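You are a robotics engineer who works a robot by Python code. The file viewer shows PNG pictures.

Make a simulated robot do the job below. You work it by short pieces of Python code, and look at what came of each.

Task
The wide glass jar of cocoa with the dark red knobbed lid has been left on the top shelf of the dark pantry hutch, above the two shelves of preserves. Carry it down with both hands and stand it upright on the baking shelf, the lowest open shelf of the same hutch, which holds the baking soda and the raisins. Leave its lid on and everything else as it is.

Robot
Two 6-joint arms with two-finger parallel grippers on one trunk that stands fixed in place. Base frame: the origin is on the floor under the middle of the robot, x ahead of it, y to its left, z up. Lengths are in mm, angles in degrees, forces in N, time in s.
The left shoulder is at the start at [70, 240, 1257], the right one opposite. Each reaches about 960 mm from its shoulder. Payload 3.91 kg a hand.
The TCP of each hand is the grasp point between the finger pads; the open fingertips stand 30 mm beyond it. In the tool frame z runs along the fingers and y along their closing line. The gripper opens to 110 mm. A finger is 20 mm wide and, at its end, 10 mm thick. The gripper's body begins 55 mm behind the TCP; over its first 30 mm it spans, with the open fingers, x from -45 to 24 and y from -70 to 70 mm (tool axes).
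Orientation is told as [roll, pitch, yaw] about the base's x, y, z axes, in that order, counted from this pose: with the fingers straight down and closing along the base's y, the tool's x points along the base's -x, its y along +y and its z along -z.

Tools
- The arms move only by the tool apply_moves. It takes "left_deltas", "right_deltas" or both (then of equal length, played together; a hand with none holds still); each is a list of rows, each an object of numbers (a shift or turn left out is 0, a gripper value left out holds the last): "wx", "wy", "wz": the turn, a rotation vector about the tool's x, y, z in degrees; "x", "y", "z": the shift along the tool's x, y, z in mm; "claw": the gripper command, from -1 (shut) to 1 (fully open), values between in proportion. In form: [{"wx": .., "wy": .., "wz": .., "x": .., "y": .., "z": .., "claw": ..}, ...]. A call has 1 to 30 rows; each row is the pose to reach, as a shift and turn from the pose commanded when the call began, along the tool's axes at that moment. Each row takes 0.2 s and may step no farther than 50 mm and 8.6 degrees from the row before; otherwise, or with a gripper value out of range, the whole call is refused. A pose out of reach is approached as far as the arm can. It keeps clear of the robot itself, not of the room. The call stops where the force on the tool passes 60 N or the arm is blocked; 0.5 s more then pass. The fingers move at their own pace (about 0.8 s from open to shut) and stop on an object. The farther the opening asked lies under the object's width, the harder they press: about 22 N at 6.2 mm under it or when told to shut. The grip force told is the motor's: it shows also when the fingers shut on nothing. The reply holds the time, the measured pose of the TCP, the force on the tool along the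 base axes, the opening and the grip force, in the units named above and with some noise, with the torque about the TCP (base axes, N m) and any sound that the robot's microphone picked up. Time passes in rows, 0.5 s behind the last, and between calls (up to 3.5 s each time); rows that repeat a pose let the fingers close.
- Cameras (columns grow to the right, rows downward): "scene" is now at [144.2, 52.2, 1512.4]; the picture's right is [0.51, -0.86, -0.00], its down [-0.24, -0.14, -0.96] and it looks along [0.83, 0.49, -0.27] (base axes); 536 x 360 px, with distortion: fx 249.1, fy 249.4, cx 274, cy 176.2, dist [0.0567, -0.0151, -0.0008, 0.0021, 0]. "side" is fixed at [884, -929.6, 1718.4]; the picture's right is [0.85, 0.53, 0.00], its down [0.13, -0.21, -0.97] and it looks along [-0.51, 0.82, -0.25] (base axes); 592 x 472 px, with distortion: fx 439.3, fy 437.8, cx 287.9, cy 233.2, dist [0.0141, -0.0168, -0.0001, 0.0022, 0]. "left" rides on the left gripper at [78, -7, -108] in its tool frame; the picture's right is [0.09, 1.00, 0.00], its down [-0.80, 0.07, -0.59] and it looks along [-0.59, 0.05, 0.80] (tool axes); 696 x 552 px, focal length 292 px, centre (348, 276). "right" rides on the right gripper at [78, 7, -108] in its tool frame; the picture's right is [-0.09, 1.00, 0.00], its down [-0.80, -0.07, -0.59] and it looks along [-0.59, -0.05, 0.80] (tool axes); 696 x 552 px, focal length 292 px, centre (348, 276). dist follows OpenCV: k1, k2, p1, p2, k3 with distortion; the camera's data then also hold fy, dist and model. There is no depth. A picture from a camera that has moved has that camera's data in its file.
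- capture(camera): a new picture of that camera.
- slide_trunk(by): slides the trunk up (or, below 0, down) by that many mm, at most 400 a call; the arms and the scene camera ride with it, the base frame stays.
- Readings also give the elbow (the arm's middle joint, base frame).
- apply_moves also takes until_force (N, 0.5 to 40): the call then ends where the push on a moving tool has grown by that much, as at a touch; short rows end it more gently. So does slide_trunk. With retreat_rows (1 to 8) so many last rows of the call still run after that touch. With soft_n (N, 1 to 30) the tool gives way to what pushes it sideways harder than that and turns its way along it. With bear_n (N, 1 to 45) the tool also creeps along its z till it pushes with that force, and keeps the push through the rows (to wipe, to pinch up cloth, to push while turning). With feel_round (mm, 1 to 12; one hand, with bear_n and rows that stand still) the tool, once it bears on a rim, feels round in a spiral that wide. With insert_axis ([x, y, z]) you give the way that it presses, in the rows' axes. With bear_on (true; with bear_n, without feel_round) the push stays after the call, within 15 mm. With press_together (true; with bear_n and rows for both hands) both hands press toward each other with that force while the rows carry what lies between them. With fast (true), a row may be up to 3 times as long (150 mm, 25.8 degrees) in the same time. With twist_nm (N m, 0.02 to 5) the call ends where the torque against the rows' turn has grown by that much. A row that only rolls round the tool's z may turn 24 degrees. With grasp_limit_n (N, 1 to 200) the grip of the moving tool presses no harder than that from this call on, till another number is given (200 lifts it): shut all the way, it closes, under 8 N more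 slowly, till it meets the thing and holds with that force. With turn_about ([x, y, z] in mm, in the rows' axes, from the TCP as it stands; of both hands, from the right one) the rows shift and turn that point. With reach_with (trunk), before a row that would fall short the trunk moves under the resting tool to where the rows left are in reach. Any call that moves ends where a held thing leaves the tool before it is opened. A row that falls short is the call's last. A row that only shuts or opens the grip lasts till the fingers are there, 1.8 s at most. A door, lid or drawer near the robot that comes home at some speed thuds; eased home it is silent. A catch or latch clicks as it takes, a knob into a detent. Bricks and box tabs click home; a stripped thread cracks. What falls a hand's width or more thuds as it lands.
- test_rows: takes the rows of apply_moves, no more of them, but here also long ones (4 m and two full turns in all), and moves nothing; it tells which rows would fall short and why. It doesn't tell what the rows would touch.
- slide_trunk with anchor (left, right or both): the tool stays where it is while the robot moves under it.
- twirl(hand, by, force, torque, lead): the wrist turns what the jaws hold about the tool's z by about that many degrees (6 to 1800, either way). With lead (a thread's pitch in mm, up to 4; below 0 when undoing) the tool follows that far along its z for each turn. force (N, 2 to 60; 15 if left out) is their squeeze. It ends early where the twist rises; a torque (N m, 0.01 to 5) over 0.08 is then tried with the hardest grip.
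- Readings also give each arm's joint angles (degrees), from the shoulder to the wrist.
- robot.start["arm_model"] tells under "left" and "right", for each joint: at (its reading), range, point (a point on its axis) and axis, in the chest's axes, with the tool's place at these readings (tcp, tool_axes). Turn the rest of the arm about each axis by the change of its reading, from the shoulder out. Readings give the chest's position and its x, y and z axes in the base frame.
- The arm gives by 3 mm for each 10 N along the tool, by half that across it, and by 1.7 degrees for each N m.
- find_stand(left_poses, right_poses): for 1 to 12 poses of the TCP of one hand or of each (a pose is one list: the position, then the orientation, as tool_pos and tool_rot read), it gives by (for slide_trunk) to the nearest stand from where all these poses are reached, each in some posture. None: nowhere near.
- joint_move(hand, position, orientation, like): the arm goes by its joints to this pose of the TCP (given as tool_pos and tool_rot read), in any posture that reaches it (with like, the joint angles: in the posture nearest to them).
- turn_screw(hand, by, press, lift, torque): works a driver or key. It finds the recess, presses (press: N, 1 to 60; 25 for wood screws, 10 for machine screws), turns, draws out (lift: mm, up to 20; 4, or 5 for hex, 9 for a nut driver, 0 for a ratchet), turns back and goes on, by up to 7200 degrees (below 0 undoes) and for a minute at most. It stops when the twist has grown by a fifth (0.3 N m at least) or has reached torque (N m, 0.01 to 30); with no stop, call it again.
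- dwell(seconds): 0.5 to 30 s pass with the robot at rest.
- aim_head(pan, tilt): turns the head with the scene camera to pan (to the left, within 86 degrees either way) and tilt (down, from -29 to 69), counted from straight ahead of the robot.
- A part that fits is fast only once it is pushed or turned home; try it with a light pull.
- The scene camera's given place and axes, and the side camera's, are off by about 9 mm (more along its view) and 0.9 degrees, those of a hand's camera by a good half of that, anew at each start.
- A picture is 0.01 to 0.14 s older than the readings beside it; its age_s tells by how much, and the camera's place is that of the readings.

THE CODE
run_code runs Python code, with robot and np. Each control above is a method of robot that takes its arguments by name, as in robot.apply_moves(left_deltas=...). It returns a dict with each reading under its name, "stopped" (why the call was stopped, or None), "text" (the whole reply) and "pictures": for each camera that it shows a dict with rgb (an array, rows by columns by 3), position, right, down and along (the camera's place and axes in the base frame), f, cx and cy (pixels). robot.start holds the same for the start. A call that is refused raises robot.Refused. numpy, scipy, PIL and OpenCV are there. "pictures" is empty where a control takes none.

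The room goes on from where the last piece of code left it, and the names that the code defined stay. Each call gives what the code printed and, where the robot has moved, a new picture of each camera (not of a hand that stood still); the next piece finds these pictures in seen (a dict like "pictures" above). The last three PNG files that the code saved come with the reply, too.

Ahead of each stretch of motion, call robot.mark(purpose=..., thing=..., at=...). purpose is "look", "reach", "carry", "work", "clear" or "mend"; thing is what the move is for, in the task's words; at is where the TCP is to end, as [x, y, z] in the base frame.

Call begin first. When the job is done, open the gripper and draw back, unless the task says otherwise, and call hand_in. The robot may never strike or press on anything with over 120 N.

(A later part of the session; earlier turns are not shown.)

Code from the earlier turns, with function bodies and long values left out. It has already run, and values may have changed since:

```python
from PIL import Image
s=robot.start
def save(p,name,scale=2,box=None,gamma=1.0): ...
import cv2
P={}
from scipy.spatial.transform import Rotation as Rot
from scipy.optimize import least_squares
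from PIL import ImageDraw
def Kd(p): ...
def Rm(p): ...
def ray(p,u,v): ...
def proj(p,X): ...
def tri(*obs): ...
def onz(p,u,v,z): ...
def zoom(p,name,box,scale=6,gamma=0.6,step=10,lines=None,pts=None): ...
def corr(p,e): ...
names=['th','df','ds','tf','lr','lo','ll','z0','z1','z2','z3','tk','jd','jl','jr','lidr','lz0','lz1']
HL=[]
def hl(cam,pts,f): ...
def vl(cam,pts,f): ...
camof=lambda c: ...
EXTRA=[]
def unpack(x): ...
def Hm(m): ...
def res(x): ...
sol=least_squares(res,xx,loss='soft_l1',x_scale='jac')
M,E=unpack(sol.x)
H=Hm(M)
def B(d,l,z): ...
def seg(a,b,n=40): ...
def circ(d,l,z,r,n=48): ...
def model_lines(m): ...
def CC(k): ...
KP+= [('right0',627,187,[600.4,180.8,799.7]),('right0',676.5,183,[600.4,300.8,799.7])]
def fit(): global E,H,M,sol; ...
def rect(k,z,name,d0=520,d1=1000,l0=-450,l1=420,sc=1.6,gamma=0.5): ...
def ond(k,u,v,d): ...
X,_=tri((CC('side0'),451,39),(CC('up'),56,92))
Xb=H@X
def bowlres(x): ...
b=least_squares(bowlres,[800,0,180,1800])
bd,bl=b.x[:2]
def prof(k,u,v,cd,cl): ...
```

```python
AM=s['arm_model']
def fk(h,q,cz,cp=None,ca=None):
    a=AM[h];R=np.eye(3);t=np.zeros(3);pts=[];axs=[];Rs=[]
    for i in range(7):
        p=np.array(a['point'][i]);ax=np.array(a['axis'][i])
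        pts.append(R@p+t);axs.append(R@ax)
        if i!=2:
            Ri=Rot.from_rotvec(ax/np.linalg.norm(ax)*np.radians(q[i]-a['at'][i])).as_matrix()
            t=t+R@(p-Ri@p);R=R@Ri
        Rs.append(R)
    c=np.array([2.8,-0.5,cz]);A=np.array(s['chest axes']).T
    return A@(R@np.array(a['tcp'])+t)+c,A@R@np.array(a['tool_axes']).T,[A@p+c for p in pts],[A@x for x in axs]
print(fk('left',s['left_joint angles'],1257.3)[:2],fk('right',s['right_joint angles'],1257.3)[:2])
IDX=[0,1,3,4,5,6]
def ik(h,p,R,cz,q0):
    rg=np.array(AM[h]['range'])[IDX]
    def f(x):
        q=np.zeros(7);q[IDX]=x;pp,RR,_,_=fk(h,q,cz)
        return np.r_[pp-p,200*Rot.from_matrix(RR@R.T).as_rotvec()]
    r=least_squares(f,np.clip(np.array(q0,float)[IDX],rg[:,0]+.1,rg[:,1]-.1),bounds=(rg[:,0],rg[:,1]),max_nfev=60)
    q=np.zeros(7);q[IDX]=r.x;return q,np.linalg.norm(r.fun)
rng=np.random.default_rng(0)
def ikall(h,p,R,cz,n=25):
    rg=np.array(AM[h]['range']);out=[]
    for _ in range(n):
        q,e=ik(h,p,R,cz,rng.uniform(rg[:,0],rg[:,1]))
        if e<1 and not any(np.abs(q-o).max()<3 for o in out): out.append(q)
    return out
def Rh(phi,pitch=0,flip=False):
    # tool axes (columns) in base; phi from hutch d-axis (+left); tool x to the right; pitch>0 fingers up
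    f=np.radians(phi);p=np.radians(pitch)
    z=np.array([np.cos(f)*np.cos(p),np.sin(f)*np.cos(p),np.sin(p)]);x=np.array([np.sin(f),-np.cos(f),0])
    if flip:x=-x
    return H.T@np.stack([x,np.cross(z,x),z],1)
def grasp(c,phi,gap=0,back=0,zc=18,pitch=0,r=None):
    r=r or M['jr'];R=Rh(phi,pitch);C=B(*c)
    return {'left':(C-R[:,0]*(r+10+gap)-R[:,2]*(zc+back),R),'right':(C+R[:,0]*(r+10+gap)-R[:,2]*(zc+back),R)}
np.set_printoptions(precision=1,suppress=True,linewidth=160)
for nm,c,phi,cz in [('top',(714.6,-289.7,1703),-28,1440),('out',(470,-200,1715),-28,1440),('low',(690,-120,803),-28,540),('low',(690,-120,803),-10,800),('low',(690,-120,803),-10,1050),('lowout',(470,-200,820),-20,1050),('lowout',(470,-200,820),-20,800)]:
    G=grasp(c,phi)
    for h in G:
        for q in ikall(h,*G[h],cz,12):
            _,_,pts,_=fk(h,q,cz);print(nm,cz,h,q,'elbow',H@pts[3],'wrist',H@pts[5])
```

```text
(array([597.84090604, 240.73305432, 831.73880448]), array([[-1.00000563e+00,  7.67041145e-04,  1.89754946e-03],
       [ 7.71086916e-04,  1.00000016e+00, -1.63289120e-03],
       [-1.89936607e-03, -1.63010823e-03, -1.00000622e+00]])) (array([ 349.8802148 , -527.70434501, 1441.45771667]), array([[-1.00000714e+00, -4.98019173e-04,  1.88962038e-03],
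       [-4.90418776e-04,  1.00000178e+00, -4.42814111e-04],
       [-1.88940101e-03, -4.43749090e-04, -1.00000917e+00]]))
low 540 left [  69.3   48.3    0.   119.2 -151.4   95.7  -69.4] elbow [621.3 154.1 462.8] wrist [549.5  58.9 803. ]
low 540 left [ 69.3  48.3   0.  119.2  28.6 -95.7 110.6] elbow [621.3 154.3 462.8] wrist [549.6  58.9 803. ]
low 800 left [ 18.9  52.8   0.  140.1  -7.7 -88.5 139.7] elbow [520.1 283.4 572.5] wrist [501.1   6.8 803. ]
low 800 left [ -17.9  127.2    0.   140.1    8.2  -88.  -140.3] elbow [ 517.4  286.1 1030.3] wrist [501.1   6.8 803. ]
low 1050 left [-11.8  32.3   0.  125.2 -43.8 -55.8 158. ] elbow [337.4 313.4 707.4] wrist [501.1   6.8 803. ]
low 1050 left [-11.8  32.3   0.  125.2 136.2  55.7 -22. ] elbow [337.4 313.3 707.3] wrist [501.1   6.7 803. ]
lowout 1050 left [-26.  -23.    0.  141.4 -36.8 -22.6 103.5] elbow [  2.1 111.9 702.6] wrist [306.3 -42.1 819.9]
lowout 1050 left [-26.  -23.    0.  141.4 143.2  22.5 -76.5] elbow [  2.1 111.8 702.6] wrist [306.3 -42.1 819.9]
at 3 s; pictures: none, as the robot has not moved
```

```python
def boxpts(x,y,z,st=8):
    g=[np.linspace(a,b,max(2,int(abs(b-a)/st)+2)) for a,b in (x,y,z)]
    G=np.stack(np.meshgrid(*g,indexing='ij'),-1);m=np.zeros(G.shape[:3],bool)
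    m[[0,-1]]=1;m[:,[0,-1]]=1;m[:,:,[0,-1]]=1
    return G[m]
def cylpts(c,ax,r,h0,h1,n=20,m=4):
    ax=ax/np.linalg.norm(ax);u=np.cross(ax,[.3,.5,.8]);u/=np.linalg.norm(u);v=np.cross(ax,u)
    t=np.linspace(0,2*np.pi,n,endpoint=False);ring=np.outer(np.cos(t),u)+np.outer(np.sin(t),v)
    rs=np.linspace(*r,m) if isinstance(r,tuple) else [r]*m
    return np.vstack([c+ax*h+rr*ring for h,rr in zip(np.linspace(h0,h1,m),rs)])
from functools import lru_cache
@lru_cache(None)
def handpts(w):
    a=w/2;D={}
    D['finger']=np.vstack([boxpts((-10,10),(sg*a,sg*(a+10)),(2,30),4) for sg in(1,-1)]+[boxpts((-10,10),(sg*a,sg*(a+15)),(-55,2),5) for sg in(1,-1)])
    D['body']=np.vstack([boxpts((-22,22),(-62,62),(-98,-55),6),boxpts((-45,-20),(-18,18),(-98,-57))])
    D['cam']=boxpts((35,105),(-28,28),(-145,-105),12)
    D['neck']=cylpts(np.zeros(3),np.array([0,0,1.]),36,-165,-98)
    return D
def armpts(h,q,cz,w):
    p,R,pts,axs=fk(h,q,cz)
    D={k:v@R.T+p for k,v in handpts(int(w)).items()}
    D['wrist']=cylpts(pts[5],axs[5],36,-40,40)
    f=pts[5]-pts[4];L=np.linalg.norm(f)
    D['fore']=cylpts(pts[4],f,(48,39),-90,L,16,24)
    D['elbow']=cylpts(pts[3],axs[3],48,-55,55)
    u=pts[3]-pts[1];D['upper']=cylpts(pts[1],u,50,60,400,12,14)
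    return D
def sdbox(X,lo,hi):
    lo=np.array(lo,float);hi=np.array(hi,float);q=np.abs(X-(lo+hi)/2)-(hi-lo)/2
    return np.linalg.norm(np.maximum(q,0),axis=1)+np.minimum(q.max(1),0)
def sdcyl(X,d,l,r,z0,z1):
    q=np.stack([np.hypot(X[:,0]-d,X[:,1]-l)-r,np.abs(X[:,2]-(z0+z1)/2)-(z1-z0)/2],1)
    return np.linalg.norm(np.maximum(q,0),axis=1)+np.minimum(q.max(1),0)
LOW={'bigjar':(742,145,88,200),'soda':(688,303,65,150),'oats':(850,-148,58,220),'raisins':(858,-280,60,220),'small':(728,-338,48,90)}
def env(Xb):
    X=Xb@H.T;m=M;O={}
    O['stileR']=sdbox(X,(m['df'],m['lo'],0),(m['df']+m['tf'],m['lr'],2100))
    O['sideR']=sdbox(X,(m['df'],m['lo'],0),(1010,m['lo']+24,2100))
    O['stileL']=sdbox(X,(m['df'],m['ll'],0),(1010,m['ll']+66,2100))
    O['base']=sdbox(X,(m['df'],m['lo'],0),(1010,420,m['z0']))
    for z in('z1','z2','z3'):O[z]=sdbox(X,(m['df']+m['tf'],m['lo'],m[z]-19),(1010,420,m[z]))
    O['pres']=sdbox(X,(660,m['lo'],m['z1']),(1010,420,m['z3']-60))
    O['arch']=sdbox(X,(m['df'],m['lo'],1925),(m['df']+22,420,2100))
    rb=np.interp(X[:,2],[1625,1654,1699,1750,1756,1818],[95,119,142,162,174,178])
    O['bowl']=sdcyl(X,bd,bl,rb,1625,1819)
    for k,(d,l,r,hh) in LOW.items():O[k]=sdcyl(X,d,l,r,m['z0'],m['z0']+hh)
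    O['wallL']=sdbox(X,(290,425,0),(1010,900,2400))
    return O
def clear(h,q,cz,w,jar=None,n=4):
    out=[]
    for k,X in armpts(h,q,cz,w).items():
        O=env(X)
        if jar is not None:O['JAR']=sdcyl(X@H.T,jar[0],jar[1],M['jr'],jar[2],jar[2]+195)
        for o,v in O.items(): out.append((round(float(v.min()),1),k,o))
    return sorted(out)[:n]
def Rr(phi,pitch=0):  # right hand: camera (tool x) up
    f=np.radians(phi);p=np.radians(pitch)
    z=np.array([np.cos(f)*np.cos(p),np.sin(f)*np.cos(p),np.sin(p)]);y=np.array([np.sin(f),-np.cos(f),0])
    return H.T@np.stack([np.cross(y,z),y,z],1)
def gR(c,phi,a,pitch=0,gap=0):
    R=Rr(phi,pitch);a=np.radians(a);r=M['jr']+gap
    cp=B(c[0]-r*np.cos(a),c[1]-r*np.sin(a),c[2])
    return cp-R@np.array([-10*np.sign(pitch),-65,30]),R
def gL(c,phi,zc=15,pitch=0,gap=0,back=0):
    R=Rh(phi,pitch);return B(*c)-R[:,0]*(M['jr']+10+gap)-R[:,2]*(zc+back),R
print('wall corner',[H@onz(CC('side0'),262,470,0)])
c=(M['jd'],M['jl'],1703);J=(M['jd'],M['jl'],M['z3'])
for cz in(1180,1210,1240):
    for phi,a,pt in[(-5,49,0),(-10,52,0),(-10,52,8)]:
        p,R=gR(c,phi,a,pt);q,e=ik('right',p,R,cz,[110,-22,0,40,0,-45,0])
        print(cz,'R',phi,a,pt,round(e,1),q,clear('right',q,cz,110,J))
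    for phi in(-20,-25):
        p,R=gL(c,phi);q,e=ik('left',p,R,cz,[110,10,0,60,0,-75,90])
        print(cz,'L',phi,round(e,1),q,clear('left',q,cz,80,J))
```

```text
wall corner [array([258.6, 550.5,   0. ])]
1180 R -5 49 0 35.2 [ 124.3  -22.2    0.    22.6   17.6  -50.7 -172. ] [(-3.7, 'finger', 'JAR'), (11.2, 'body', 'stileR'), (14.9, 'finger', 'stileR'), (19.5, 'body', 'sideR')]
1180 R -10 52 0 23.3 [ 126.5  -22.5    0.    19.    14.8  -49.8 -172. ] [(-2.2, 'finger', 'JAR'), (8.9, 'body', 'stileR'), (14.2, 'finger', 'stileR'), (19.1, 'body', 'sideR')]
1180 R -10 52 8 17.6 [ 122.3  -22.9    0.    25.1   12.9  -45.  -172. ] [(-2.5, 'finger', 'JAR'), (4.0, 'body', 'stileR'), (12.2, 'body', 'sideR'), (13.2, 'finger', 'stileR')]
1180 L -20 0.0 [111.    5.4   0.   65.4 -19.8 -85.8  89.5] [(0.0, 'finger', 'JAR'), (15.5, 'body', 'z3'), (16.5, 'fore', 'z3'), (17.0, 'body', 'JAR')]
1180 L -25 0.0 [111.1   7.3   0.   64.7 -13.  -85.2  88.4] [(0.0, 'finger', 'JAR'), (3.6, 'fore', 'z3'), (13.9, 'elbow', 'z2'), (15.2, 'body', 'bowl')]
1210 R -5 49 0 31.0 [ 118.4  -22.9    0.    31.3   16.   -55.1 -172. ] [(-5.2, 'finger', 'JAR'), (7.9, 'body', 'stileR'), (13.9, 'finger', 'stileR'), (15.6, 'body', 'sideR')]
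1210 R -10 52 0 19.2 [ 119.9  -23.     0.    29.1   13.2  -55.1 -172. ] [(-1.7, 'finger', 'JAR'), (6.3, 'body', 'stileR'), (11.4, 'finger', 'stileR'), (15.8, 'body', 'sideR')]
1210 R -10 52 8 18.8 [ 116.4  -23.     0.    33.9   12.6  -49.9 -172. ] [(3.1, 'finger', 'JAR'), (4.7, 'body', 'stileR'), (5.8, 'finger', 'stileR'), (12.2, 'body', 'sideR')]
1210 L -20 0.0 [106.2   5.8   0.   72.  -19.3 -87.7  89.1] [(0.0, 'finger', 'JAR'), (11.5, 'elbow', 'z2'), (14.6, 'fore', 'z3'), (15.5, 'body', 'z3')]
1210 L -25 0.0 [106.4   7.8   0.   71.3 -12.3 -87.2  88.4] [(0.0, 'finger', 'JAR'), (1.6, 'fore', 'z3'), (3.0, 'elbow', 'z2'), (9.2, 'fore', 'z2')]
1240 R -5 49 0 30.7 [ 113.3  -23.     0.    38.3   16.   -59.1 -172. ] [(-0.5, 'finger', 'JAR'), (7.4, 'finger', 'stileR'), (8.3, 'body', 'stileR'), (15.3, 'body', 'sideR')]
1240 R -10 52 0 22.6 [ 114.5  -23.     0.    36.7   13.4  -59.4 -172. ] [(3.5, 'finger', 'stileR'), (4.2, 'finger', 'JAR'), (6.5, 'body', 'stileR'), (15.0, 'body', 'sideR')]
1240 R -10 52 8 26.9 [ 111.4  -23.     0.    40.8   13.   -53.8 -172. ] [(-2.1, 'finger', 'stileR'), (5.7, 'body', 'stileR'), (9.7, 'finger', 'JAR'), (13.5, 'body', 'sideR')]
1240 L -20 0.0 [101.7   6.2   0.   77.9 -18.7 -89.2  88.9] [(0.0, 'finger', 'JAR'), (3.2, 'elbow', 'z2'), (11.2, 'fore', 'z2'), (12.6, 'fore', 'z3')]
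1240 L -25 0.0 [101.9   8.4   0.   77.3 -11.6 -88.7  88.5] [(-5.8, 'elbow', 'z2'), (-0.6, 'fore', 'z3'), (0.0, 'finger', 'JAR'), (2.6, 'fore', 'z2')]
at 3 s; pictures: none, as the robot has not moved
```

```python
def Rr(phi,pitch=0):  # right hand: camera (tool x) down, tool y to the left
    f=np.radians(phi);p=np.radians(pitch)
    z=np.array([np.cos(f)*np.cos(p),np.sin(f)*np.cos(p),np.sin(p)]);y=np.array([-np.sin(f),np.cos(f),0])
    return H.T@np.stack([np.cross(y,z),y,z],1)
def gR(c,phi,a,w=110,pitch=0,gap=0):
    R=Rr(phi,pitch);a=np.radians(a);r=M['jr']+gap
    cp=B(c[0]-r*np.cos(a),c[1]-r*np.sin(a),c[2])
    return cp-R@np.array([10*np.sign(pitch),w/2+10,30]),R
def ikn(h,p,R,cz,q0,it=40):
    q=np.array(q0,float)
    for _ in range(it):
        pp,RR,pts,axs=fk(h,q,cz)
        e=np.r_[p-pp,200*Rot.from_matrix(R@RR.T).as_rotvec()]
        if np.linalg.norm(e)<0.02:break
        Jm=np.array([np.r_[np.cross(axs[i],pp-pts[i]),200*axs[i]] for i in IDX]).T
        dq=np.degrees(np.linalg.solve(Jm.T@Jm+4*np.eye(6),Jm.T@e));dq*=min(1,15/np.abs(dq).max())
        q[IDX]+=dq;q[3]=max(q[3],2)
    return q,np.linalg.norm(e)
print('cabinet floor pts',[ (onz(CC('down'),u,v,0),H@onz(CC('down'),u,v,0)) for u,v in [(449,269),(407,211),(534,256)]])
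zoom(CC('right0'),'a.png',(580,160,696,290),8,gamma=0.45,step=20,lines=[circ(728,-343,M['z0'],51),circ(858,-280,M['z0'],58)])
for nm,cj,a,phi,w,cz in [('closed',(672,-205),40,28,0,1295),('closed',(672,-205),30,30,0,1295),('closed',(672,-205),20,30,0,1300),('closed',(672,-205),55,20,0,1300),('w50',(672,-200),30,25,50,1320),('open',(672,-185),20,15,110,1345),('open',(672,-190),10,20,110,1345)]:
    c=(*cj,M['z0']+75);J=(*cj,M['z0'])
    q,e=ikn('right',*gR(c,phi,a,w),cz,[30,-20,0,30,100,-50,-90])
    print(nm,a,phi,'R',round(e,1),q,clear('right',q,cz,w,J))
    q,e=ikn('left',*gL(c,-22+a-52),cz,[0,10,0,70,90,-20,0])
    print('       L',round(e,1),q,clear('left',q,cz,80,J))
```

```text
cabinet floor pts [(array([1236.4, -406.4,    0. ]), array([  591. , -1159.6,     0. ])), (array([1530.8, -101.7,    0. ]), array([ 1014.6, -1150.8,     0. ])), (array([1609.2, -792.5,    0. ]), array([  583.5, -1696.2,     0. ]))]
closed 40 28 R 0.0 [  27.   -22.3    0.    35.    85.6  -56.6 -119.8] [(-0.0, 'finger', 'JAR'), (15.0, 'body', 'stileR'), (44.8, 'body', 'sideR'), (55.1, 'body', 'base')]
       L 0.0 [  -4.8   16.6    0.    81.   228.9  -15.6 -120.9] [(0.0, 'finger', 'JAR'), (13.0, 'body', 'base'), (17.0, 'body', 'JAR'), (20.0, 'finger', 'base')]
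closed 30 30 R 0.0 [  25.4  -22.7    0.    37.3   83.3  -58.5 -118.2] [(-0.0, 'finger', 'JAR'), (22.7, 'body', 'stileR'), (55.7, 'body', 'sideR'), (56.5, 'body', 'base')]
       L 0.0 [ -2.5  20.2   0.   76.9 186.1 -15.2 -75.8] [(0.0, 'finger', 'JAR'), (13.0, 'body', 'base'), (17.0, 'body', 'JAR'), (20.0, 'finger', 'base')]
closed 20 30 R 0.0 [  23.4  -23.3    0.    39.1   82.3  -58.5 -118.3] [(-1.2, 'finger', 'JAR'), (35.5, 'body', 'stileR'), (58.8, 'body', 'base'), (65.0, 'finger', 'base')]
       L 0.0 [  1.3  22.5   0.   70.3 157.1 -23.7 -46.1] [(0.0, 'finger', 'JAR'), (13.0, 'body', 'base'), (17.0, 'body', 'JAR'), (20.0, 'finger', 'base')]
closed 55 20 R 0.0 [  26.9  -23.1    0.    33.6   91.7  -49.2 -124.9] [(-0.0, 'finger', 'JAR'), (13.2, 'body', 'stileR'), (37.4, 'body', 'sideR'), (45.5, 'finger', 'stileR')]
       L 0.0 [  -5.8    9.8    0.    83.4  255.1  -27.4 -152.4] [(0.0, 'finger', 'JAR'), (13.0, 'body', 'base'), (17.0, 'body', 'JAR'), (20.0, 'finger', 'base')]
w50 30 25 R 0.0 [  30.3  -21.5    0.    25.2   93.9  -54.2 -129.2] [(0.0, 'finger', 'JAR'), (18.0, 'body', 'stileR'), (27.5, 'finger', 'stileR'), (43.0, 'body', 'sideR')]
       L 0.0 [ -1.6  19.4   0.   71.9 183.9 -19.4 -74.3] [(0.0, 'finger', 'JAR'), (13.0, 'body', 'base'), (17.0, 'body', 'JAR'), (20.0, 'finger', 'base')]
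open 20 15 R 0.0 [  26.7  -22.4    0.    25.2  104.   -47.2 -139.2] [(-0.0, 'finger', 'JAR'), (6.4, 'finger', 'stileR'), (37.5, 'body', 'stileR'), (46.3, 'finger', 'sideR')]
       L 0.0 [  2.6  21.9   0.   60.6 161.6 -31.7 -52.1] [(0.0, 'finger', 'JAR'), (13.0, 'body', 'base'), (17.0, 'body', 'JAR'), (18.4, 'wrist', 'bigjar')]
open 10 20 R 0.0 [  30.8  -22.     0.    18.3  103.1  -51.  -139.9] [(-1.1, 'finger', 'JAR'), (10.9, 'finger', 'stileR'), (29.8, 'body', 'stileR'), (45.1, 'finger', 'small')]
       L 0.0 [  8.5  23.    0.   52.3 148.  -42.3 -40.8] [(-5.5, 'wrist', 'bigjar'), (0.0, 'finger', 'JAR'), (8.0, 'fore', 'bigjar'), (13.0, 'body', 'base')]
at 3 s; pictures: a.png
```

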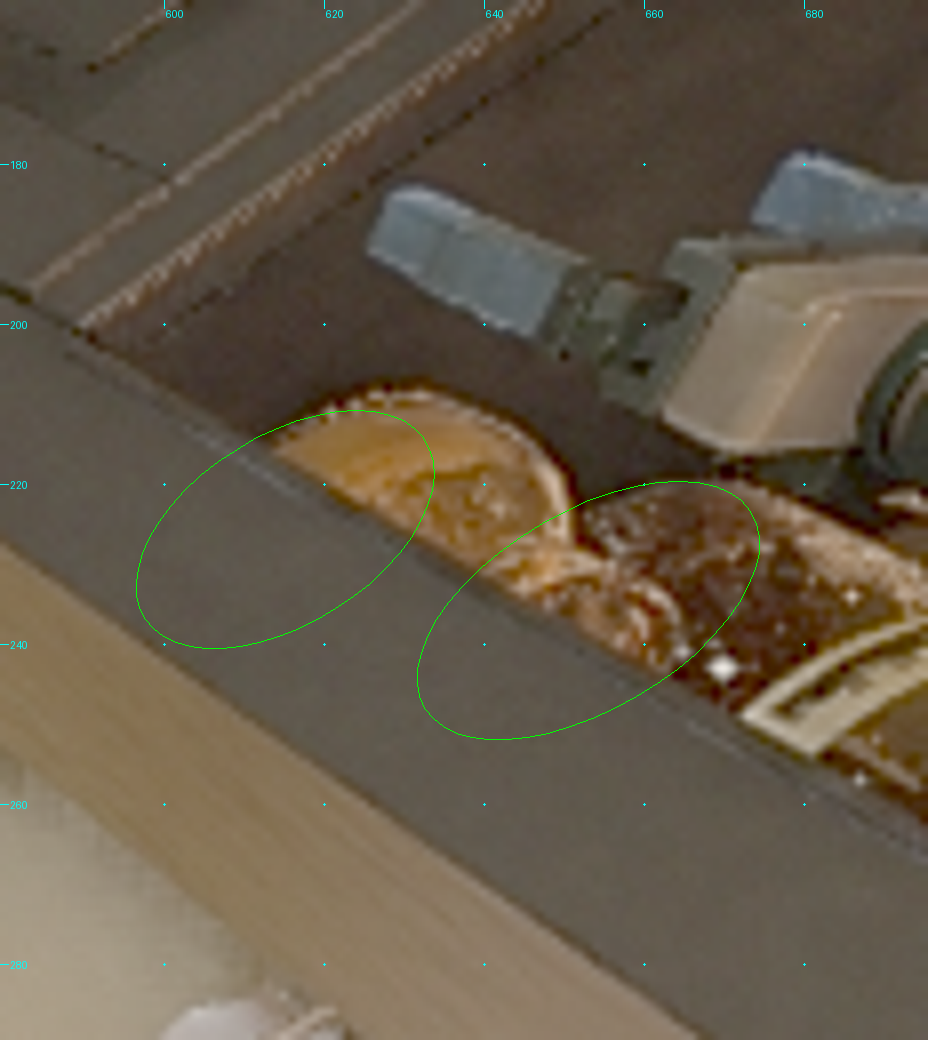

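```python
handpts.cache_clear()
@lru_cache(None)
def handpts(w):
    a=w/2;D={}
    D['finger']=np.vstack([boxpts((-10,10),(sg*a,sg*(a+10)),(2,30),4) for sg in(1,-1)]+[boxpts((-10,10),(sg*a,sg*(a+15)),(-55,2),5) for sg in(1,-1)])
    D['body']=np.vstack([boxpts((-22,22),(-62,62),(-98,-55),6),boxpts((-45,-20),(-18,18),(-98,-57))])
    D['cam']=np.vstack([boxpts((35,90),(-22,22),(-140,-106),12),boxpts((35,103),(-22,22),(-140,-118),12)])
    D['neck']=cylpts(np.zeros(3),np.array([0,0,1.]),36,-165,-98)
    return D
LOW['small']=(728,-343,52,130)
def gL(c,phi,zc=16,pitch=0,gap=0,back=0):
    R=Rh(phi,pitch,flip=True);return B(*c)+R[:,0]*(M['jr']+10+gap)-R[:,2]*(zc+back),R
c=(M['jd'],M['jl'],1700);J=(M['jd'],M['jl'],M['z3']);cz=1190
for phi,a in[(-10,52),(-12,53)]:
    qR,e=ikn('right',*gR(c,phi,a),cz,[110,-22,0,40,10,-45,0]);print('R',phi,a,round(e,1),qR,clear('right',qR,cz,110,J))
for phi in(-20,-22,-24):
    qL,e=ikn('left',*gL(c,phi),cz,[110,10,0,60,0,-75,-90]);print('L',phi,round(e,1),qL,clear('left',qL,cz,80,J,6))
p,R=gR(c,-10,52);preR=(p-R[:,2]*170,R)
qRp,e=ikn('right',*preR,cz,qR);print('preR',preR[0],qRp,clear('right',qRp,cz,110,J))
preL=gL(c,-21,gap=4,back=200)
qLp,e=ikn('left',*preL,cz,qL);print('preL',preL[0],qLp,clear('left',qLp,cz,80,J))
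q0=np.array(s['right_joint angles'])
for t in np.linspace(0,1,11):
    q=q0*(1-t)+qRp*t;p,R,_,_=fk('right',q,cz);print(round(t,1),p,R[:,2].round(1),clear('right',q,cz,110,None,1))
R0=np.diag([-1.,1,-1])
def rot2R(r): return Rot.from_euler('xyz',r,degrees=True).as_matrix()@R0
def R2rot(R): return Rot.from_matrix(R@R0.T).as_euler('xyz',degrees=True)
print(R2rot(preR[1]),R2rot(preL[1]))
pose=lambda g:[float(v) for v in list(g[0])+list(R2rot(g[1]))]
print(robot.find_stand(left_poses=[pose(gL(c,-21))],right_poses=[pose(gR(c,-10,52))])['text'])
cb=(672,-205,801)
print(robot.find_stand(left_poses=[pose(gL(cb,-28))],right_poses=[pose(gR(cb,25,45,0))])['text'])
```

```text
R -10 52 0.0 [129.4 -21.1   0.   11.3  24.4 -47.2  -3.3] [(0.0, 'finger', 'JAR'), (6.5, 'body', 'stileR'), (8.2, 'finger', 'stileR'), (13.6, 'body', 'sideR')]
R -12 53 0.0 [128.2 -21.6   0.   14.3  20.2 -48.7  -0. ] [(0.0, 'finger', 'JAR'), (6.3, 'body', 'stileR'), (9.6, 'finger', 'stileR'), (14.8, 'body', 'sideR')]
L -20 0.0 [108.9   5.5   0.   68.5 -19.6 -86.9 -90.8] [(-0.0, 'finger', 'JAR'), (3.9, 'cam', 'bowl'), (4.8, 'body', 'JAR'), (12.5, 'body', 'z3'), (16.2, 'fore', 'z3'), (17.1, 'elbow', 'z2')]
L -22 0.0 [108.9   6.3   0.   68.3 -16.8 -86.6 -91.1] [(-4.1, 'cam', 'bowl'), (-0.0, 'finger', 'JAR'), (4.8, 'body', 'JAR'), (11.0, 'fore', 'z3'), (12.5, 'body', 'z3'), (13.7, 'elbow', 'z2')]
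L -24 0.0 [109.    7.1   0.   68.  -14.1 -86.4 -91.5] [(-12.1, 'cam', 'bowl'), (-0.0, 'finger', 'JAR'), (4.8, 'body', 'JAR'), (5.7, 'fore', 'z3'), (10.5, 'elbow', 'z2'), (12.5, 'body', 'z3')]
preR [ 593.8   48.9 1700. ] [110.1 -19.    0.   70.3  16.8 -87.5   6. ] [(92.2, 'finger', 'stileR'), (108.1, 'finger', 'sideR'), (126.3, 'finger', 'z3'), (138.7, 'finger', 'JAR')]
preL [ 474.8  298.7 1700. ] [ 112.7   -2.7    0.    93.1  -28.8 -113.5 -101.2] [(35.9, 'finger', 'z3'), (63.6, 'elbow', 'z2'), (90.5, 'finger', 'bowl'), (98.3, 'fore', 'z2')]
0.0 [ 349.9 -527.7 1374.2] [ 0. -0. -1.] [(667.1, 'finger', 'sideR')]
0.1 [ 364.8 -589.6 1350.4] [ 0.2  0.1 -1. ] [(712.9, 'finger', 'sideR')]
0.2 [ 401.9 -629.8 1321. ] [ 0.4  0.1 -0.9] [(717.0, 'upper', 'stileR')]
0.3 [ 460.9 -643.  1297.9] [ 0.6  0.2 -0.8] [(706.5, 'upper', 'stileR')]
0.4 [ 535.9 -625.3 1292.6] [ 0.7  0.3 -0.7] [(681.9, 'finger', 'sideR')]
0.5 [ 615.6 -574.9 1313.7] [ 0.8  0.3 -0.5] [(617.0, 'finger', 'sideR')]
0.6 [ 685.1 -492.6 1364.3] [ 0.8  0.4 -0.4] [(528.1, 'finger', 'sideR')]
0.7 [ 728.5 -382.  1441. ] [ 0.9  0.4 -0.3] [(416.9, 'finger', 'sideR')]
0.8 [ 732.  -249.1 1533.5] [ 0.9  0.5 -0.2] [(284.2, 'finger', 'sideR')]
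0.9 [ 687.5 -102.2 1626. ] [ 0.8  0.5 -0.1] [(142.7, 'finger', 'sideR')]
1.0 [ 593.8   48.9 1700. ] [0.8 0.6 0. ] [(92.2, 'finger', 'stileR')]
solution.py:74: UserWarning: Gimbal lock detected. Setting third angle to zero since it is not possible to uniquely determine all angles.
[ 34.8 -90.    0. ] [ 90.    0.  -66.2]
code12:31: UserWarning: Gimbal lock detected. Setting third angle to zero since it is not possible to uniquely determine all angles.
  print(robot.find_stand(left_poses=[pose(gL(c,-21))],right_poses=[pose(gR(c,-10,52))])['text'])
by: None
code12:33: UserWarning: Gimbal lock detected. Setting third angle to zero since it is not possible to uniquely determine all angles.
  print(robot.find_stand(left_poses=[pose(gL(cb,-28))],right_poses=[pose(gR(cb,25,45,0))])['text'])
by: None
at 3 s; pictures: scene, side
```

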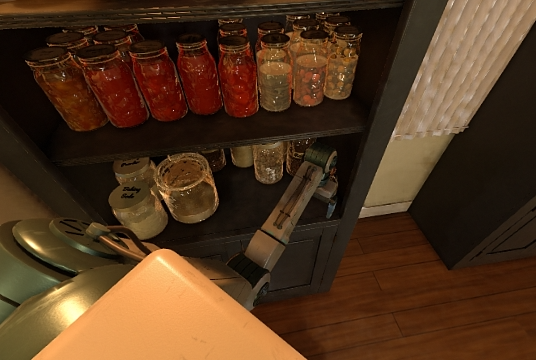

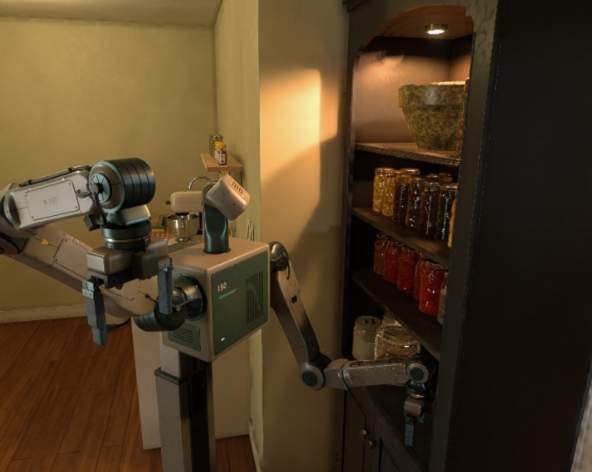

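```python
import warnings,time;warnings.filterwarnings('ignore')
t0=time.time()
print('L top',robot.find_stand(left_poses=[pose(gL(c,-21))])['text'])
print('L low',robot.find_stand(left_poses=[pose(gL(cb,-28))])['text'])
for nm,g in [('top',gR(c,-10,52)),('low',gR(cb,25,45,0))]:
    for dy in (0,-15,-30,-50,-80,-120):
        print(nm,dy,g[0]+[0,dy,0],robot.find_stand(right_poses=[pose((g[0]+[0,dy,0],g[1]))])['text'])
print(time.time()-t0)
def row(p0,R0_,p,R,claw=None):
    d=R0_.T@(np.array(p)-p0);w=np.degrees(Rot.from_matrix(R0_.T@R).as_rotvec())
    r=dict(x=d[0],y=d[1],z=d[2],wx=w[0],wy=w[1],wz=w[2])
    if claw is not None:r['claw']=claw
    return {k:round(float(v),3) for k,v in r.items()}
pr=np.array(s['right_tool_pos'])
for g in (gR(c,-10,52),gR(cb,25,45,0)):
    print(robot.test_rows(right_deltas=[row(pr,R0,*g)]))
```

```text
L top by: 0.0
L low by: 0.0
top 0 [ 733.4  145.9 1700. ] by: None
top -15 [ 733.4  130.9 1700. ] by: 0.0
top -30 [ 733.4  115.9 1700. ] by: 0.0
top -50 [ 733.4   95.9 1700. ] by: 0.0
top -80 [ 733.4   65.9 1700. ] by: 100.0
top -120 [ 733.4   25.9 1700. ] by: 100.0
low 0 [620.  214.3 801. ] by: None
low -15 [620.  199.3 801. ] by: None
low -30 [620.  184.3 801. ] by: None
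low -50 [620.  164.3 801. ] by: None
low -80 [620.  134.3 801. ] by: None
low -120 [620.   94.3 801. ] by: -700.0
0.7483341693878174
{'stopped': None, 'text': 'right hand would fall short: row 1 (row 1: joint 2 at its end (1 is at the shoulder); short by 709.0 mm and 82.0 degrees; the last pose is in reach with the trunk moved by -50.0 mm; with reach_with the robot looks for a place from which the rows are in reach)', 'right hand would fall short': 'row 1 (row 1: joint 2 at its end (1 is at the shoulder); short by 709.0 mm and 82.0 degrees; the last pose is in reach with the trunk moved by -50.0 mm; with reach_with the robot looks for a place from which the rows are in reach)', 'pictures': {}}
{'stopped': None, 'text': 'right hand would fall short: row 1 (row 1: joint 2, 4 at its end (1 is at the shoulder); short by 639.0 mm and 69.0 degrees; no clear posture reaches the last pose from here; with reach_with the robot looks for a place from which the rows are in reach)', 'right hand would fall short': 'row 1 (row 1: joint 2, 4 at its end (1 is at the shoulder); short by 639.0 mm and 69.0 degrees; no clear posture reaches the last pose from here; with reach_with the robot looks for a place from which the rows are in reach)', 'pictures': {}}
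at 3 s; pictures: scene, side
```

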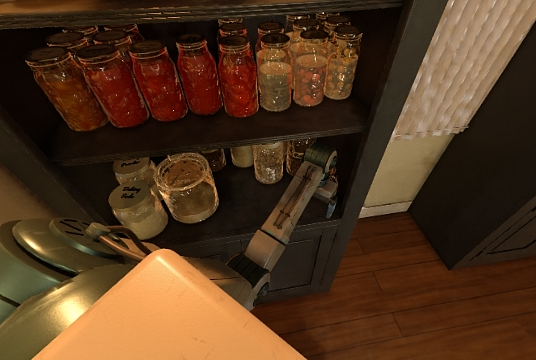

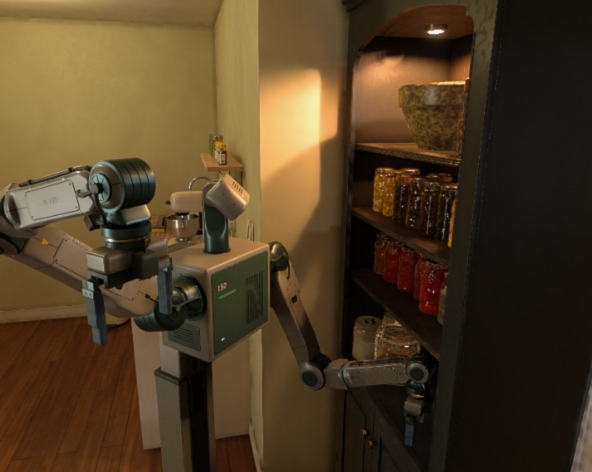

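```python
def probe(q,cz=1257.3):
    p,R,_,_=fk('right',q,cz)
    return robot.test_rows(right_deltas=[row(pr,R0,p,R)])['text']
for q1 in (20,30,40,50,60,70,80,100,125):
    for q2 in (-8,-12,-15,-18,-20,-22,-23):
        t=probe([q1,q2,0,40,60,-55,-60])
        print(q1,q2,t.split('degrees;')[-1][:90])
```

```text
20 -8  another posture of the arm reaches the last pose; with reach_with the robot looks for a p
20 -12  another posture of the arm reaches the last pose; with reach_with the robot looks for a p
20 -15  no clear posture reaches the last pose from here; with reach_with the robot looks for a p
20 -18  no clear posture reaches the last pose from here; with reach_with the robot looks for a p
20 -20  no clear posture reaches the last pose from here; with reach_with the robot looks for a p
20 -22  no clear posture reaches the last pose from here; with reach_with the robot looks for a p
20 -23  no clear posture reaches the last pose from here; with reach_with the robot looks for a p
30 -8  another posture of the arm reaches the last pose; with reach_with the robot looks for a p
30 -12  another posture of the arm reaches the last pose; with reach_with the robot looks for a p
30 -15  the last pose is in reach with the trunk moved by 50.0 mm; with reach_with the robot look
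30 -18  the last pose is in reach with the trunk moved by 50.0 mm; with reach_with the robot look
30 -20  no clear posture reaches the last pose from here; with reach_with the robot looks for a p
30 -22  no clear posture reaches the last pose from here; with reach_with the robot looks for a p
30 -23  no clear posture reaches the last pose from here; with reach_with the robot looks for a p
40 -8  another posture of the arm reaches the last pose; with reach_with the robot looks for a p
40 -12  another posture of the arm reaches the last pose; with reach_with the robot looks for a p
40 -15  another posture of the arm reaches the last pose; with reach_with the robot looks for a p
40 -18  another posture of the arm reaches the last pose; with reach_with the robot looks for a p
40 -20  the last pose is in reach with the trunk moved by 50.0 mm; with reach_with the robot look
40 -22  the last pose is in reach with the trunk moved by -650.0 mm; with reach_with the robot lo
40 -23  the last pose is in reach with the trunk moved by -700.0 mm; with reach_with the robot lo
50 -8  another posture of the arm reaches the last pose; with reach_with the robot looks for a p
50 -12  another posture of the arm reaches the last pose; with reach_with the robot looks for a p
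50 -15  another posture of the arm reaches the last pose; with reach_with the robot looks for a p
50 -18  another posture of the arm reaches the last pose; with reach_with the robot looks for a p
50 -20  another posture of the arm reaches the last pose; with reach_with the robot looks for a p
50 -22  the last pose is in reach with the trunk moved by 50.0 mm; with reach_with the robot look
50 -23  the last pose is in reach with the trunk moved by -450.0 mm; with reach_with the robot lo
60 -8  another posture of the arm reaches the last pose; with reach_with the robot looks for a p
60 -12  another posture of the arm reaches the last pose; with reach_with the robot looks for a p
60 -15  another posture of the arm reaches the last pose; with reach_with the robot looks for a p
60 -18  another posture of the arm reaches the last pose; with reach_with the robot looks for a p
60 -20  another posture of the arm reaches the last pose; with reach_with the robot looks for a p
60 -22  another posture of the arm reaches the last pose; with reach_with the robot looks for a p
60 -23  another posture of the arm reaches the last pose; with reach_with the robot looks for a p
70 -8  another posture of the arm reaches the last pose; with reach_with the robot looks for a p
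70 -12  another posture of the arm reaches the last pose; with reach_with the robot looks for a p
70 -15  another posture of the arm reaches the last pose; with reach_with the robot looks for a p
70 -18  another posture of the arm reaches the last pose; with reach_with the robot looks for a p
70 -20  another posture of the arm reaches the last pose; with reach_with the robot looks for a p
70 -22  another posture of the arm reaches the last pose; with reach_with the robot looks for a p
70 -23  another posture of the arm reaches the last pose; with reach_with the robot looks for a p
80 -8  another posture of the arm reaches the last pose; with reach_with the robot looks for a p
80 -12  another posture of the arm reaches the last pose; with reach_with the robot looks for a p
80 -15  another posture of the arm reaches the last pose; with reach_with the robot looks for a p
80 -18  another posture of the arm reaches the last pose; with reach_with the robot looks for a p
80 -20  another posture of the arm reaches the last pose; with reach_with the robot looks for a p
80 -22  another posture of the arm reaches the last pose; with reach_with the robot looks for a p
80 -23  another posture of the arm reaches the last pose; with reach_with the robot looks for a p
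100 -8  another posture of the arm reaches the last pose; with reach_with the robot looks for a p
100 -12  another posture of the arm reaches the last pose; with reach_with the robot looks for a p
100 -15  another posture of the arm reaches the last pose; with reach_with the robot looks for a p
100 -18  another posture of the arm reaches the last pose; with reach_with the robot looks for a p
100 -20  another posture of the arm reaches the last pose; with reach_with the robot looks for a p
100 -22  another posture of the arm reaches the last pose; with reach_with the robot looks for a p
100 -23  another posture of the arm reaches the last pose; with reach_with the robot looks for a p
125 -8  another posture of the arm reaches the last pose; with reach_with the robot looks for a p
125 -12  another posture of the arm reaches the last pose; with reach_with the robot looks for a p
125 -15  another posture of the arm reaches the last pose; with reach_with the robot looks for a p
125 -18  another posture of the arm reaches the last pose; with reach_with the robot looks for a p
125 -20  another posture of the arm reaches the last pose; with reach_with the robot looks for a p
125 -22  another posture of the arm reaches the last pose; with reach_with the robot looks for a p
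125 -23  no clear posture reaches the last pose from here; with reach_with the robot looks for a p
at 3 s; pictures: scene, side
```

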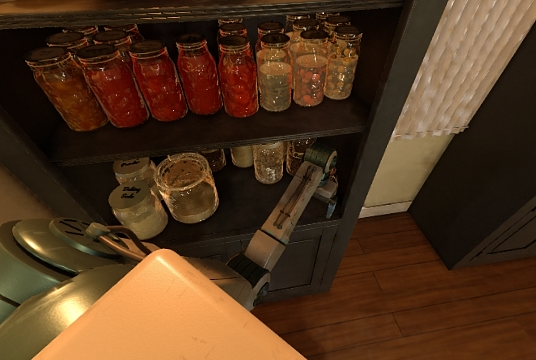

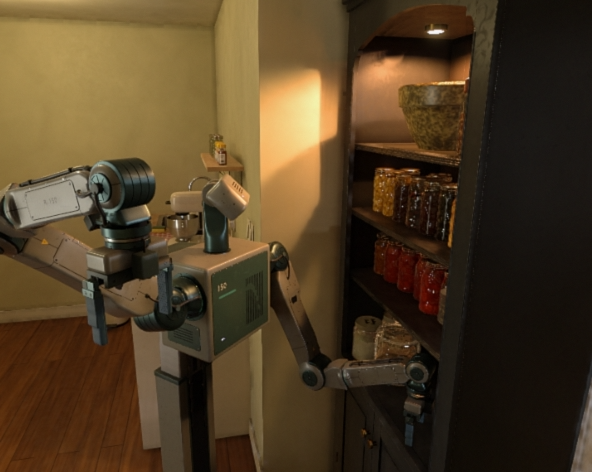

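```python
lim={}
for q1 in (0,10,20,25,30,35,40,45,50,55,60,110,120,130):
    lo,hi=-23.,-5.
    for _ in range(7):
        m_=(lo+hi)/2
        if 'another posture' in probe([q1,m_,0,50,60,-55,-60]):hi=m_
        else:lo=m_
    lim[q1]=round(hi,1)
print(lim)
for q1,q4 in ((30,120),(20,110),(40,12),(45,12),(125,18)):
    lo,hi=-24.,-5.
    for _ in range(7):
        m_=(lo+hi)/2
        if 'another posture' in probe([q1,m_,0,q4,60,-55,-60]):hi=m_
        else:lo=m_
    print(q1,q4,round(hi,1))
```

```text
{0: -12.9, 10: -12.6, 20: -12.0, 25: -12.7, 30: -14.7, 35: -16.5, 40: -18.4, 45: -19.9, 50: -21.5, 55: -22.7, 60: -22.9, 110: -22.9, 120: -22.9, 130: -21.5}
30 120 -14.5
20 110 -11.7
40 12 -17.9
45 12 -19.5
125 18 -22.8
at 3 s; pictures: scene, side
```

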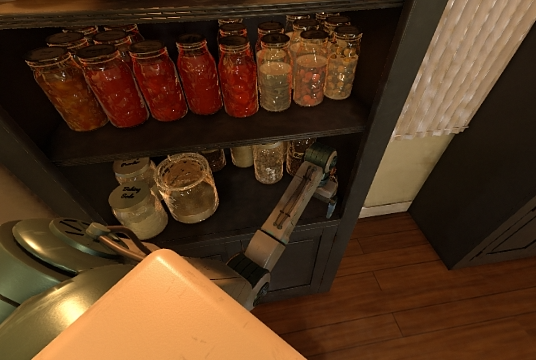

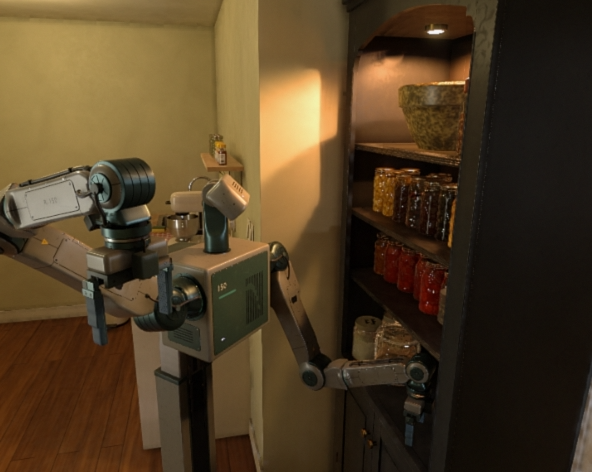

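```python
LQ=np.array([-60,0,10,20,25,30,35,40,45,50,55,60,125,135]);LV=np.array([-12,-12.5,-12.3,-11.7,-12.5,-14.4,-16.2,-17.9,-19.5,-21.2,-22.5,-22.9,-22.9,-21])
def arm3(h,Wp,cz):
    sg=1 if h=='left' else -1
    v=Wp-np.array([72.,241 if sg>0 else -240.5,cz]);u=v[...,1]*sg
    D2=(v**2).sum(-1);a=np.hypot(410,20);b=np.hypot(360,19.2);oa=np.arctan2(20,410);ob=np.arctan2(19.2,360)
    ce=(D2-a*a-b*b)/(2*a*b);e=np.arccos(np.clip(ce,-1,1))+oa+ob
    dn=410+b*np.cos(e-ob);fw=20+b*np.sin(e-ob)
    q2=np.arcsin(np.clip(u/dn,-1,1))
    q1=np.arctan2(v[...,0],-v[...,2])-np.arctan2(fw,dn*np.cos(q2))
    X=np.stack([np.cos(q1),0*q1,np.sin(q1)],-1);Dn=np.stack([np.sin(q1)*np.cos(q2),sg*np.sin(q2),-np.cos(q1)*np.cos(q2)],-1)
    f=Dn*np.cos(e)[...,None]+X*np.sin(e)[...,None]
    el=Wp-v+410*Dn+20*X
    mar=u-dn*np.sin(np.radians(np.interp(np.degrees(q1),LQ,LV)))
    return dict(q1=np.degrees(q1),q2=np.degrees(q2),q4=np.degrees(e),f=f,el=el,mar=mar,reach=a+b-np.sqrt(D2))
def U(ang): 
    a=np.radians(ang+M['th']);return np.stack([np.cos(a),np.sin(a),0*a],-1)
def both(d,l,z,rho,dl,w,cz,a0=52,pl=-20):
    C=np.stack(np.broadcast_arrays(d,l,z),-1)@H;rho=rho+0*d
    a=a0+rho;ph=a-dl;pL=pl+rho
    WR=C-U(a)*(82-9)-U(ph)*220-U(ph+90)*(w/2+10)
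    WL=C+U(pL+90)*(92-5)-U(pL)*206
    r=arm3('right',WR,cz);L=arm3('left',WL,cz)
    r['q6']=np.degrees(np.arccos((r['f']*U(ph)).sum(-1)));L['q6']=np.degrees(np.arccos((L['f']*U(pL)).sum(-1)))
    L['tip']=((C+U(pL+90)*102+U(pL)*14)@H.T)[...,0]
    L['camd']=((C+U(pL+90)*195-U(pL)*130)@H.T)[...,0]
    return r,L
r_,L_=both(np.array(714.6),np.array(-289.7),1700,0,62,110,1200);print(r_,L_)
Dg,Lg,Rg=np.meshgrid(np.arange(380,491,5.),np.arange(-520,-150,5.),np.arange(-50,16,2.5),indexing='ij')
for cz in (1200,):
  for dl in (20,5):
    for z in range(1710,800,-100):
        r_,L_=both(Dg,Lg,z,Rg,dl,0,cz)
        m=np.min([r_['mar'],L_['mar'],r_['reach']*4,(113-r_['q6'])*4,(113-L_['q6'])*4,595-L_['tip'],595-L_['camd'],545-(L_['el']@H.T)[...,0],(L_['q6']-10)*3],0)
        i=np.unravel_index(m.argmax(),m.shape)
        print(cz,dl,z,'best',round(m[i]),Dg[i],Lg[i],Rg[i],'rho range for 12mm',(Rg[m>12].min(),Rg[m>12].max()) if (m>12).any() else None)
# set-down
for cz in (1200,1220,1240,1260,1280):
    best=[]
    for d in range(610,690,5):
        l=-343+np.sqrt(max(0,(82+51+9)**2-(728-d)**2))
        for rho in range(-15,16,5):
            for dl in (0,5,10,15,20,25,30):
                r_,L_=both(np.array(float(d)),np.array(l),801,rho,dl,0,cz)
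                if r_['mar']>8 and r_['reach']>4:
                    p,R=gR((d,l,801),52+rho-dl,52+rho,0)
                    cl=min(env(v@R.T+p)['stileR'].min() for v in handpts(0).values())
                    if cl>9:best.append((d,round(l),rho,dl,round(float(r_['mar'])),round(float(r_['q4'])),round(cl),round(float(L_['q6']))))
    print(cz,best[-4:])
```

```text
{'q1': np.float64(125.10994696079808), 'q2': np.float64(-22.292898867801593), 'q4': np.float64(18.989889670939487), 'f': array([0.5, 0.4, 0.8]), 'el': array([ 370.8,  -85. , 1434.5]), 'mar': np.float64(7.147798210537815), 'reach': np.float64(5.045254190678293), 'q6': np.float64(50.30217955677629)} {'q1': np.float64(107.3911381706575), 'q2': np.float64(5.181045422551001), 'q4': np.float64(70.47900573948351), 'f': array([0., 0., 1.]), 'el': array([ 455.7,  278. , 1341.1]), 'mar': np.float64(262.91357164763815), 'reach': np.float64(118.8756600217306), 'q6': np.float64(87.40872321392064), 'tip': array(762.6), 'camd': array(659.1)}
1200 20 1710 best 71 430.0 -450.0 -35.0 rho range for 12mm (np.float64(-50.0), np.float64(15.0))
1200 20 1610 best 53 450.0 -425.0 -35.0 rho range for 12mm (np.float64(-50.0), np.float64(15.0))
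1200 20 1510 best 41 460.0 -395.0 -35.0 rho range for 12mm (np.float64(-50.0), np.float64(-7.5))
1200 20 1410 best 27 470.0 -415.0 -37.5 rho range for 12mm (np.float64(-50.0), np.float64(-20.0))
1200 20 1310 best 12 485.0 -430.0 -37.5 rho range for 12mm (np.float64(-37.5), np.float64(-37.5))
1200 20 1210 best -7 480.0 -475.0 -45.0 rho range for 12mm None
1200 20 1110 best -17 490.0 -480.0 -45.0 rho range for 12mm None
1200 20 1010 best -13 490.0 -460.0 -42.5 rho range for 12mm None
1200 20 910 best -2 490.0 -445.0 -40.0 rho range for 12mm None
1200 20 810 best 13 485.0 -425.0 -37.5 rho range for 12mm (np.float64(-42.5), np.float64(-37.5))
1200 5 1710 best 76 415.0 -445.0 -40.0 rho range for 12mm (np.float64(-50.0), np.float64(15.0))
1200 5 1610 best 57 425.0 -425.0 -42.5 rho range for 12mm (np.float64(-50.0), np.float64(15.0))
1200 5 1510 best 45 455.0 -395.0 -37.5 rho range for 12mm (np.float64(-50.0), np.float64(-7.5))
1200 5 1410 best 38 460.0 -370.0 -37.5 rho range for 12mm (np.float64(-50.0), np.float64(-12.5))
1200 5 1310 best 23 475.0 -385.0 -37.5 rho range for 12mm (np.float64(-50.0), np.float64(-25.0))
1200 5 1210 best 7 490.0 -400.0 -37.5 rho range for 12mm None
1200 5 1110 best -5 490.0 -415.0 -40.0 rho range for 12mm None
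1200 5 1010 best 3 490.0 -400.0 -37.5 rho range for 12mm None
1200 5 910 best 15 485.0 -395.0 -37.5 rho range for 12mm (np.float64(-45.0), np.float64(-32.5))
1200 5 810 best 27 455.0 -390.0 -42.5 rho range for 12mm (np.float64(-50.0), np.float64(-35.0))
1200 [(610, -264, 0, 0, 11, 39, 19, 25), (610, -264, 5, 0, 51, 25, 11, 29), (610, -264, 5, 5, 20, 36, 12, 29), (615, -257, 5, 5, 13, 35, 10, 30)]
1220 [(610, -264, 0, 0, 24, 33, 19, 25), (610, -264, 5, 5, 35, 29, 12, 29), (615, -257, 0, 0, 18, 32, 15, 25), (615, -257, 5, 5, 28, 28, 10, 29)]
1240 [(610, -264, 5, 10, 20, 32, 13, 29), (615, -257, 0, 0, 38, 23, 15, 25), (615, -257, 5, 10, 14, 31, 13, 30), (620, -251, 5, 10, 8, 30, 10, 30)]
1260 [(615, -257, 5, 10, 36, 21, 13, 30), (620, -251, 0, 5, 18, 25, 17, 25), (620, -251, 5, 10, 32, 19, 10, 30), (625, -245, 0, 5, 15, 23, 14, 25)]
1280 [(615, -257, 0, 10, 10, 28, 23, 26), (615, -257, 5, 15, 22, 23, 16, 31), (620, -251, 5, 15, 18, 22, 13, 31), (625, -245, 5, 15, 16, 20, 13, 31)]
at 3 s; pictures: none, as the robot has not moved
```

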